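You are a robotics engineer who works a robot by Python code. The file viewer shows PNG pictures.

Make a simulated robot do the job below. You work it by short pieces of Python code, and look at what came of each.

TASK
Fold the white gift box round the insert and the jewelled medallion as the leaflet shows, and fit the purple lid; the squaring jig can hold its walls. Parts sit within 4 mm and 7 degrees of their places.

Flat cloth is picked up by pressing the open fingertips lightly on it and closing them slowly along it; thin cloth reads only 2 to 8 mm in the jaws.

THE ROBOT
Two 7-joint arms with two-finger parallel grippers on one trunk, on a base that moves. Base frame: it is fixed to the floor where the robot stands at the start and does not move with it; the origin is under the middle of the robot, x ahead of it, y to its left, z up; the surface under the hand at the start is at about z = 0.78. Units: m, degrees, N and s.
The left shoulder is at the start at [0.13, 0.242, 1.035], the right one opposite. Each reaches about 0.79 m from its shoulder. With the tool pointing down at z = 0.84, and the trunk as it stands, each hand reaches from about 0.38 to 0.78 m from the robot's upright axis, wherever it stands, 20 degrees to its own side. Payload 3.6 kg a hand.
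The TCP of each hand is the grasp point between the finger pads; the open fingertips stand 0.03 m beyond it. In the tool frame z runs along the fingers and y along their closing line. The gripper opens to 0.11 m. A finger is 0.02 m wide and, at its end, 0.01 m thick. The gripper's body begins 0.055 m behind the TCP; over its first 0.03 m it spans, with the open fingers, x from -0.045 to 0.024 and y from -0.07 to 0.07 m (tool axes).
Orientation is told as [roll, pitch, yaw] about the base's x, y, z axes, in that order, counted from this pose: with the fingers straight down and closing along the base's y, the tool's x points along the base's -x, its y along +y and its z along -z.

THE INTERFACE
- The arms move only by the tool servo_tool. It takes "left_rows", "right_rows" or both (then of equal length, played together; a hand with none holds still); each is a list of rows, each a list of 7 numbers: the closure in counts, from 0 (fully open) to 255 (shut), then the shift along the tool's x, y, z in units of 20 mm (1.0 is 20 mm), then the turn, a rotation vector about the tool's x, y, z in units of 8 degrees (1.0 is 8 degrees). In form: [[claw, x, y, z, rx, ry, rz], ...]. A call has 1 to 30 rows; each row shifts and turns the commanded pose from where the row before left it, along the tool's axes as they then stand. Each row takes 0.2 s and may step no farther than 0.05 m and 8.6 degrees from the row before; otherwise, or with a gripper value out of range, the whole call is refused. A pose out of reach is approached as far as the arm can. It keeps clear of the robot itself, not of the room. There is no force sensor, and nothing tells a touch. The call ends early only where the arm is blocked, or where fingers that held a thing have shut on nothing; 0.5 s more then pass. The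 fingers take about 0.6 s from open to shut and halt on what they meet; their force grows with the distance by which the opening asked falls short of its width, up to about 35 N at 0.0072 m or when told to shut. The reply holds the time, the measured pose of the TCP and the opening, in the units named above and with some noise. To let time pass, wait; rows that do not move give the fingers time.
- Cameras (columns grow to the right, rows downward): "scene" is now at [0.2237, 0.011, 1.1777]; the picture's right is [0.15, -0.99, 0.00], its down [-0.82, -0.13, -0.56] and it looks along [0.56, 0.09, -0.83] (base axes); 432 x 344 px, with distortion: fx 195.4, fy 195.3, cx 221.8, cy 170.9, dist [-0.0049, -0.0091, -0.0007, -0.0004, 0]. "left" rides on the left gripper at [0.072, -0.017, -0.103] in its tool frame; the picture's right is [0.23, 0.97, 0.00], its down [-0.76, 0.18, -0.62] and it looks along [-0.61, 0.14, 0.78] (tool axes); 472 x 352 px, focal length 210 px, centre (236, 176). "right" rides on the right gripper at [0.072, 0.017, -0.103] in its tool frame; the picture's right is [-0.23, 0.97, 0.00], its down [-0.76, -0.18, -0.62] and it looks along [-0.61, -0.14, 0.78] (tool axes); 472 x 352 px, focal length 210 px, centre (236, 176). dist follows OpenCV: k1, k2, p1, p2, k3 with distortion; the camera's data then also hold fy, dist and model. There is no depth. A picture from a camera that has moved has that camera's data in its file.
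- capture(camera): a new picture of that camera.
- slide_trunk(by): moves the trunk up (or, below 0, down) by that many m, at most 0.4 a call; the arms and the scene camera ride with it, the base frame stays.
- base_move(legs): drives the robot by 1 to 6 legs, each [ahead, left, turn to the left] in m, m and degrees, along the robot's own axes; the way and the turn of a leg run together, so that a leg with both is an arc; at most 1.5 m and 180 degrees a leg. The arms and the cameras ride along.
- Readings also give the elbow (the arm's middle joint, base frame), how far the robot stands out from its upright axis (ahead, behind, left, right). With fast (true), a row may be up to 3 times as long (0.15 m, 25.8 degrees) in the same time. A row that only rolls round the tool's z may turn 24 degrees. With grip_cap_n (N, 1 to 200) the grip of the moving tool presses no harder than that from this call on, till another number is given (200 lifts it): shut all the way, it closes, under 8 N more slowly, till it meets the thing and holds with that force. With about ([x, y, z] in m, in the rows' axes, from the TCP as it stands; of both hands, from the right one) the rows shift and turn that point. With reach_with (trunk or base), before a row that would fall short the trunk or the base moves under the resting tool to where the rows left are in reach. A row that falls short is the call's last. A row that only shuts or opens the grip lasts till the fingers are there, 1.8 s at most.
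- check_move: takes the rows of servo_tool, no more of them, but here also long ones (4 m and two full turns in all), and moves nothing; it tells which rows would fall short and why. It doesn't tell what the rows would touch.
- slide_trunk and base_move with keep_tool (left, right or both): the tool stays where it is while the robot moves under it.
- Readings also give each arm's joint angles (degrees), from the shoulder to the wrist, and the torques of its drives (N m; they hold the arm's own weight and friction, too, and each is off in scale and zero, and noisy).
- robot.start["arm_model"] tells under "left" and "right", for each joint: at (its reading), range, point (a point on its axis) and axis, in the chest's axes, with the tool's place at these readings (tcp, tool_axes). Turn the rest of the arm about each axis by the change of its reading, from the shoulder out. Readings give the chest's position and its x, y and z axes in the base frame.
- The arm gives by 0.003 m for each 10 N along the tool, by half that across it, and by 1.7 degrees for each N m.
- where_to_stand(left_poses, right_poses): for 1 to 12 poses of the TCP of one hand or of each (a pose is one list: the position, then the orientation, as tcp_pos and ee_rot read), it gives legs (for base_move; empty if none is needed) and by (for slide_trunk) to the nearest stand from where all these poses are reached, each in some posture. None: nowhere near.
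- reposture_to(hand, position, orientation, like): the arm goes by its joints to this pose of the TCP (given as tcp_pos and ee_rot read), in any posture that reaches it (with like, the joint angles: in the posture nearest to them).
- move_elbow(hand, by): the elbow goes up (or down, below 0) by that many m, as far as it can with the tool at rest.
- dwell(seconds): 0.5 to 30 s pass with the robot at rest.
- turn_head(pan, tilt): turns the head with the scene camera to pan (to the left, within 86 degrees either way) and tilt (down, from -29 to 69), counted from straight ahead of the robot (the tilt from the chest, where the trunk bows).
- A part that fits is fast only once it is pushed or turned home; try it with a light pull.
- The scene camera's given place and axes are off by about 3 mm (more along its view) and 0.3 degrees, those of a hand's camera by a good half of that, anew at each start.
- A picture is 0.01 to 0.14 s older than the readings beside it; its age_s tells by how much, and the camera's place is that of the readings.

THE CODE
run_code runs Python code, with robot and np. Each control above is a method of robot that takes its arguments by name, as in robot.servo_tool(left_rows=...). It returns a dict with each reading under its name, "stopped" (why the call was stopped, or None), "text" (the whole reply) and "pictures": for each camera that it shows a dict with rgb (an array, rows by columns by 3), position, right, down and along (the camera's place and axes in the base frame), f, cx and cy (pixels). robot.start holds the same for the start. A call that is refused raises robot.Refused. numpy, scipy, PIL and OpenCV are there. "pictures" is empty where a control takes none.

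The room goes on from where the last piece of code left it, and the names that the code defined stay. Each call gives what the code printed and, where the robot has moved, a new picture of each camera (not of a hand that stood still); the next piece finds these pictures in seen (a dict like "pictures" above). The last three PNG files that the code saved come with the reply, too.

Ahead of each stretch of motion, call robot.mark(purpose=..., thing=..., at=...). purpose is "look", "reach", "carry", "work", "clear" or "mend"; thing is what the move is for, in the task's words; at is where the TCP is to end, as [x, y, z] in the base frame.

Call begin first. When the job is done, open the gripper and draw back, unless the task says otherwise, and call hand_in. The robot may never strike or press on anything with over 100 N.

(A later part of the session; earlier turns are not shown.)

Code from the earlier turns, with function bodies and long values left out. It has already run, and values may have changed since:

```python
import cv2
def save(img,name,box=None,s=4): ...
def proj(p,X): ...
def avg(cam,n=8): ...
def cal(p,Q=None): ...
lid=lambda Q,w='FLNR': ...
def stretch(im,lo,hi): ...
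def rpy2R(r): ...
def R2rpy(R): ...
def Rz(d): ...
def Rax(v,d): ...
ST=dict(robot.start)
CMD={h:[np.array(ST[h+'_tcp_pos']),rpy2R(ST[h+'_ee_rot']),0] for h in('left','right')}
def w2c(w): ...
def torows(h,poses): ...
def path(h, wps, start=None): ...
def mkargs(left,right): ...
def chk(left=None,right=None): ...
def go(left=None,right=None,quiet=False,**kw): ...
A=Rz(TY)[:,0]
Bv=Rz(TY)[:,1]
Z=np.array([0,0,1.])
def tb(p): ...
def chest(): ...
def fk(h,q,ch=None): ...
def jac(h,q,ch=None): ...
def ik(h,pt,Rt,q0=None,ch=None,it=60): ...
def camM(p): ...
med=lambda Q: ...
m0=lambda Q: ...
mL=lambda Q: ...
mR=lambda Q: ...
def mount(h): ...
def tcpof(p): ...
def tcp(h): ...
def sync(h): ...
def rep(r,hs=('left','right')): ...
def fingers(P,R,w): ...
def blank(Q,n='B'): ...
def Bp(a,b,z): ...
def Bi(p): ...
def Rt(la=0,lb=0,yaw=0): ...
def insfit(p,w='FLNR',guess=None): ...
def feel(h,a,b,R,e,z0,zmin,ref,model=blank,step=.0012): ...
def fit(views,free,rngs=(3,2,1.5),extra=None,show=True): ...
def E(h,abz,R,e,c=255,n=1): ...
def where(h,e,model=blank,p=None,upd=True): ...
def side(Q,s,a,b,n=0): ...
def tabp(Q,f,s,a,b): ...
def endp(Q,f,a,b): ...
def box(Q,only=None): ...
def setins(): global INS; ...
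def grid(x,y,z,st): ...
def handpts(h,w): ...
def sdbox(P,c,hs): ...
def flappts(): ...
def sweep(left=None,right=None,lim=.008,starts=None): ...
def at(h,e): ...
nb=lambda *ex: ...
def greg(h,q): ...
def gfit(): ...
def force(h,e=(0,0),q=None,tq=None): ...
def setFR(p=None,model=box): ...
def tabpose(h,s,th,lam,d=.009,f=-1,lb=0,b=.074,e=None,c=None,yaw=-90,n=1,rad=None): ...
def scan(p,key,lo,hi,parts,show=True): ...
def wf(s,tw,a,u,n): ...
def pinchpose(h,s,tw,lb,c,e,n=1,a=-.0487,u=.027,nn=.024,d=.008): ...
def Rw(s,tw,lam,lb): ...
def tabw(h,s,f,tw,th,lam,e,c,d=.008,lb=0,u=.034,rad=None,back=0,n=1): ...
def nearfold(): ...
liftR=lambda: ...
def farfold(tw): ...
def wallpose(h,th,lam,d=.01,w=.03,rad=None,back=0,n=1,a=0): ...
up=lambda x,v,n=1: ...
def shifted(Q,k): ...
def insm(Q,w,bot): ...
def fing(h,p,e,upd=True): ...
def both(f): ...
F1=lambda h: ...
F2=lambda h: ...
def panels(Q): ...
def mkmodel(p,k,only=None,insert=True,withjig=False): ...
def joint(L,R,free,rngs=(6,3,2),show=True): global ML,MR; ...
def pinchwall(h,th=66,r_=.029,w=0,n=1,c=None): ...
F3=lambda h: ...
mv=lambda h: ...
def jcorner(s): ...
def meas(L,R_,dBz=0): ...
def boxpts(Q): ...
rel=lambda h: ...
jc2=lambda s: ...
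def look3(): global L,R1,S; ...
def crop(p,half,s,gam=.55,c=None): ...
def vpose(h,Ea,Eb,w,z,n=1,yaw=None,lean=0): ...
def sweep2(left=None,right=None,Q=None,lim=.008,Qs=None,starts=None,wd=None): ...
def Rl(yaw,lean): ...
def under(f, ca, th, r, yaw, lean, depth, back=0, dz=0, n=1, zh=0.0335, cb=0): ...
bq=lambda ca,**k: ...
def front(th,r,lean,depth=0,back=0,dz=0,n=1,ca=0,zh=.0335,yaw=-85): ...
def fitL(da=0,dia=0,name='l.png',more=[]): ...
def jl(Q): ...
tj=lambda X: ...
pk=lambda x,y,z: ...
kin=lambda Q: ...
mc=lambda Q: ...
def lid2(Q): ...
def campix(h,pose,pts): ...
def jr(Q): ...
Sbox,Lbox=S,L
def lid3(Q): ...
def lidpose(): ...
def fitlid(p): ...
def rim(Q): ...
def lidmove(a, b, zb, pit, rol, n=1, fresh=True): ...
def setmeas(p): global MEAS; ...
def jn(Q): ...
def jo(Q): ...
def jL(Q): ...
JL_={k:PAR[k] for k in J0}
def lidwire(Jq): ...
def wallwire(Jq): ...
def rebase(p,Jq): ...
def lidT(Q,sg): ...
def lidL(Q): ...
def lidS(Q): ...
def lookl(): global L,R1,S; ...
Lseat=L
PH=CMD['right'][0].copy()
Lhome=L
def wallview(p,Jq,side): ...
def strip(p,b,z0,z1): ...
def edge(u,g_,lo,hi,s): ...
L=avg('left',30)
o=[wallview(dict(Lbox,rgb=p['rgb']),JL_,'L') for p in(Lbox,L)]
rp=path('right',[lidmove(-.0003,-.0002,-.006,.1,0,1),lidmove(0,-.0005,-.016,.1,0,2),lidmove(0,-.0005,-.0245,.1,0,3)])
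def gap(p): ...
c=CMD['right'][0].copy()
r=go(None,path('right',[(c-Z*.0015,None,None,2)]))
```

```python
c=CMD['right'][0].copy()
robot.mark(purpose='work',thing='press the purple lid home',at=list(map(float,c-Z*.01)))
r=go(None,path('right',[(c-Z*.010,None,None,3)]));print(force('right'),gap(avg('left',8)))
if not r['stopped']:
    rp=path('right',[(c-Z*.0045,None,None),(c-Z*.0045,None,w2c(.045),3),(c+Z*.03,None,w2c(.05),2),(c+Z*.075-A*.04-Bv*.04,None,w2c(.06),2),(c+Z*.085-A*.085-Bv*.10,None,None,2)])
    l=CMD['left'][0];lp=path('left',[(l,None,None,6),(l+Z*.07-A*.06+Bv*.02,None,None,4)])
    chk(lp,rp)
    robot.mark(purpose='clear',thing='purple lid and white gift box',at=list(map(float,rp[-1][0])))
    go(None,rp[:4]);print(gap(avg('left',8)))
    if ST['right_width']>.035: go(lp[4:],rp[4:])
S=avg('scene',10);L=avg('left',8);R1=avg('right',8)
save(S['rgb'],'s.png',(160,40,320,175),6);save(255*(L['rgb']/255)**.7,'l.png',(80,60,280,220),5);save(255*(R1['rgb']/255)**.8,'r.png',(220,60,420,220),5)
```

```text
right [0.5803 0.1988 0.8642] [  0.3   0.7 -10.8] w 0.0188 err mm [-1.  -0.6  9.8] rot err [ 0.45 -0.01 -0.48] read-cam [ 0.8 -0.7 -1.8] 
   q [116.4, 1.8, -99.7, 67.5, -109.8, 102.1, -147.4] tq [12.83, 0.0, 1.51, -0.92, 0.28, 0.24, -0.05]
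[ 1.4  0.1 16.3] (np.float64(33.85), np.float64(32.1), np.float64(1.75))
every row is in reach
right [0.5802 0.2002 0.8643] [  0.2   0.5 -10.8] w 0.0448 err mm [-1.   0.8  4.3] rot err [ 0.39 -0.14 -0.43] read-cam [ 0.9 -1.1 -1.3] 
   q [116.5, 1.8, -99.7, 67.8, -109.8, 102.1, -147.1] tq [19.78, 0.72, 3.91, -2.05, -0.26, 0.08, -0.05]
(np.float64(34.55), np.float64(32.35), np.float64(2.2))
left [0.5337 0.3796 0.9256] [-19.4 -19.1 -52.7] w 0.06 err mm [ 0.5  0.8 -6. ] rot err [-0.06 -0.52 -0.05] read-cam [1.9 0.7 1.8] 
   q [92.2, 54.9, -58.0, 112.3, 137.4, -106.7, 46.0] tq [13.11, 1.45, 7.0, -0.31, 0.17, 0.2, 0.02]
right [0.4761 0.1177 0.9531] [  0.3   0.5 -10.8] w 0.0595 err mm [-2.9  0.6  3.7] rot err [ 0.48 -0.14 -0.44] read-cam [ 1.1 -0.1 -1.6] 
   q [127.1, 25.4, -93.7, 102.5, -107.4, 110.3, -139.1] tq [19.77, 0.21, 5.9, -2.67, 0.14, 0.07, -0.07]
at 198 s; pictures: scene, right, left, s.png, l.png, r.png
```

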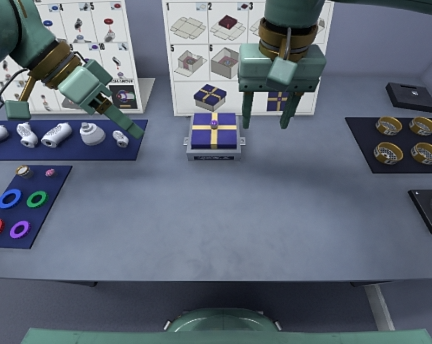

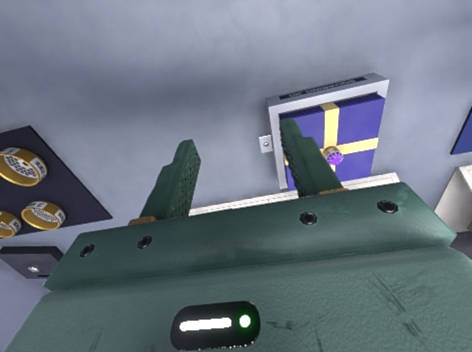

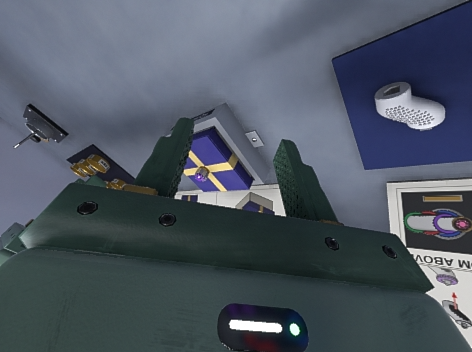

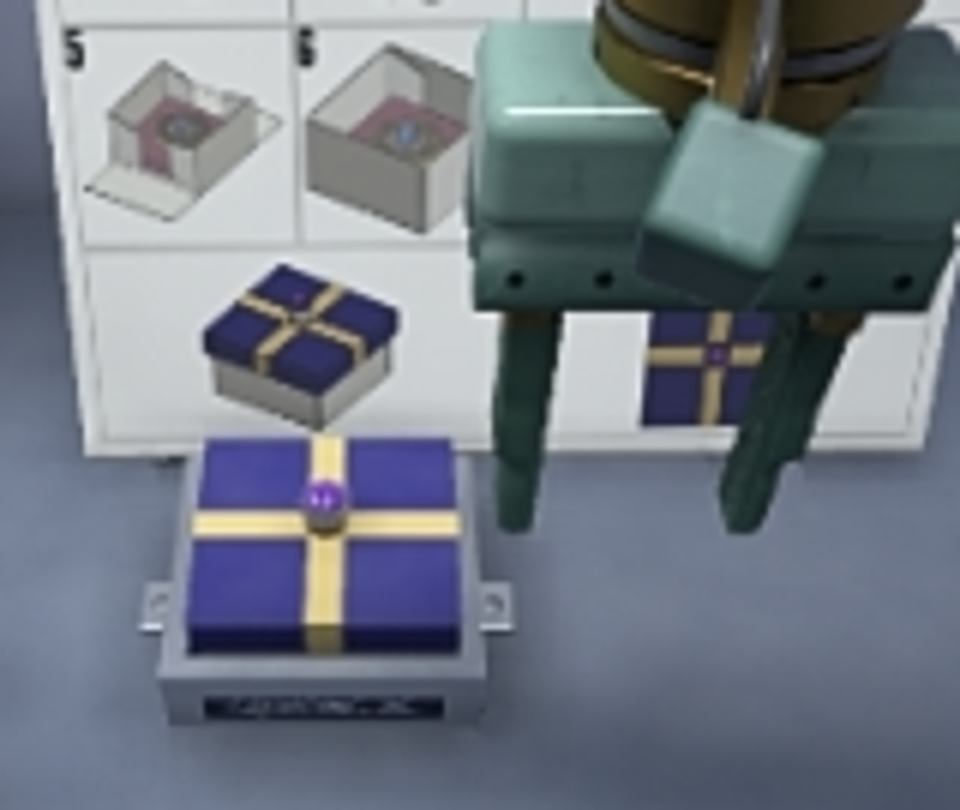

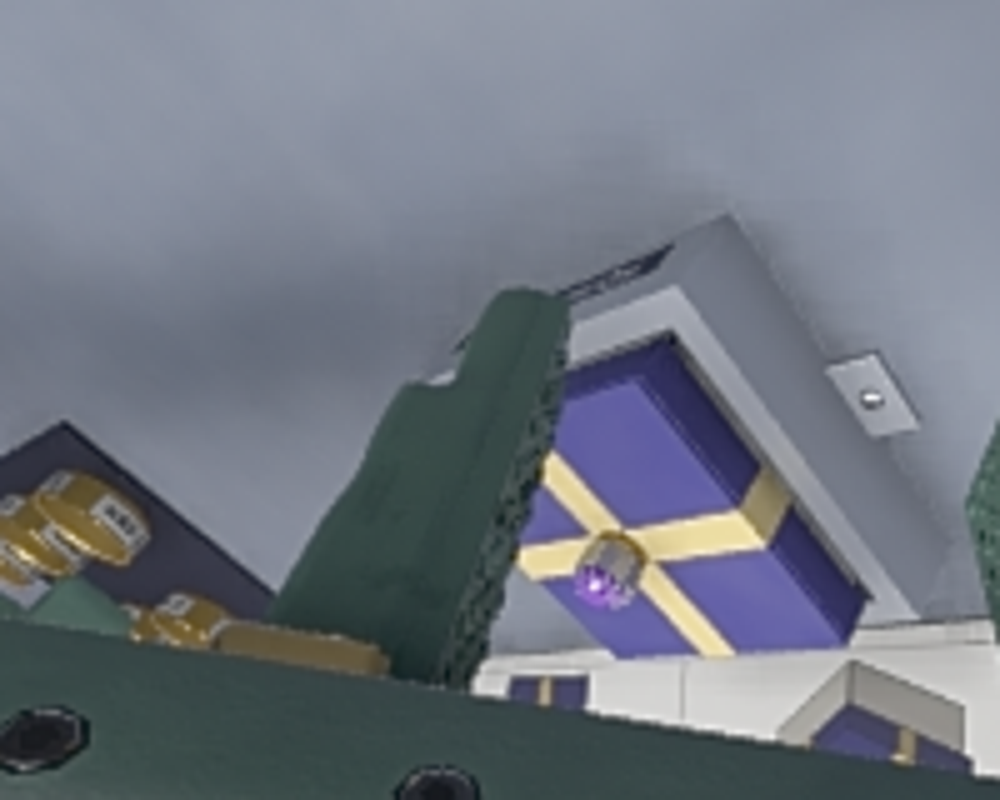

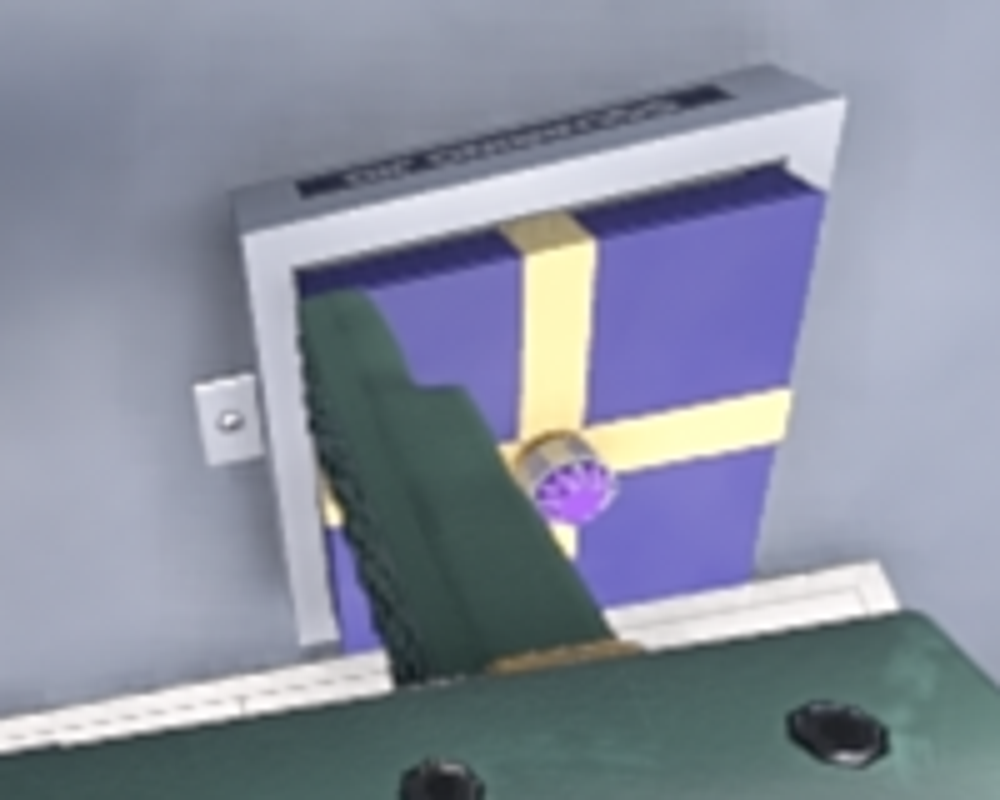

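Request:
hand_in()

```text
Handed in.
```

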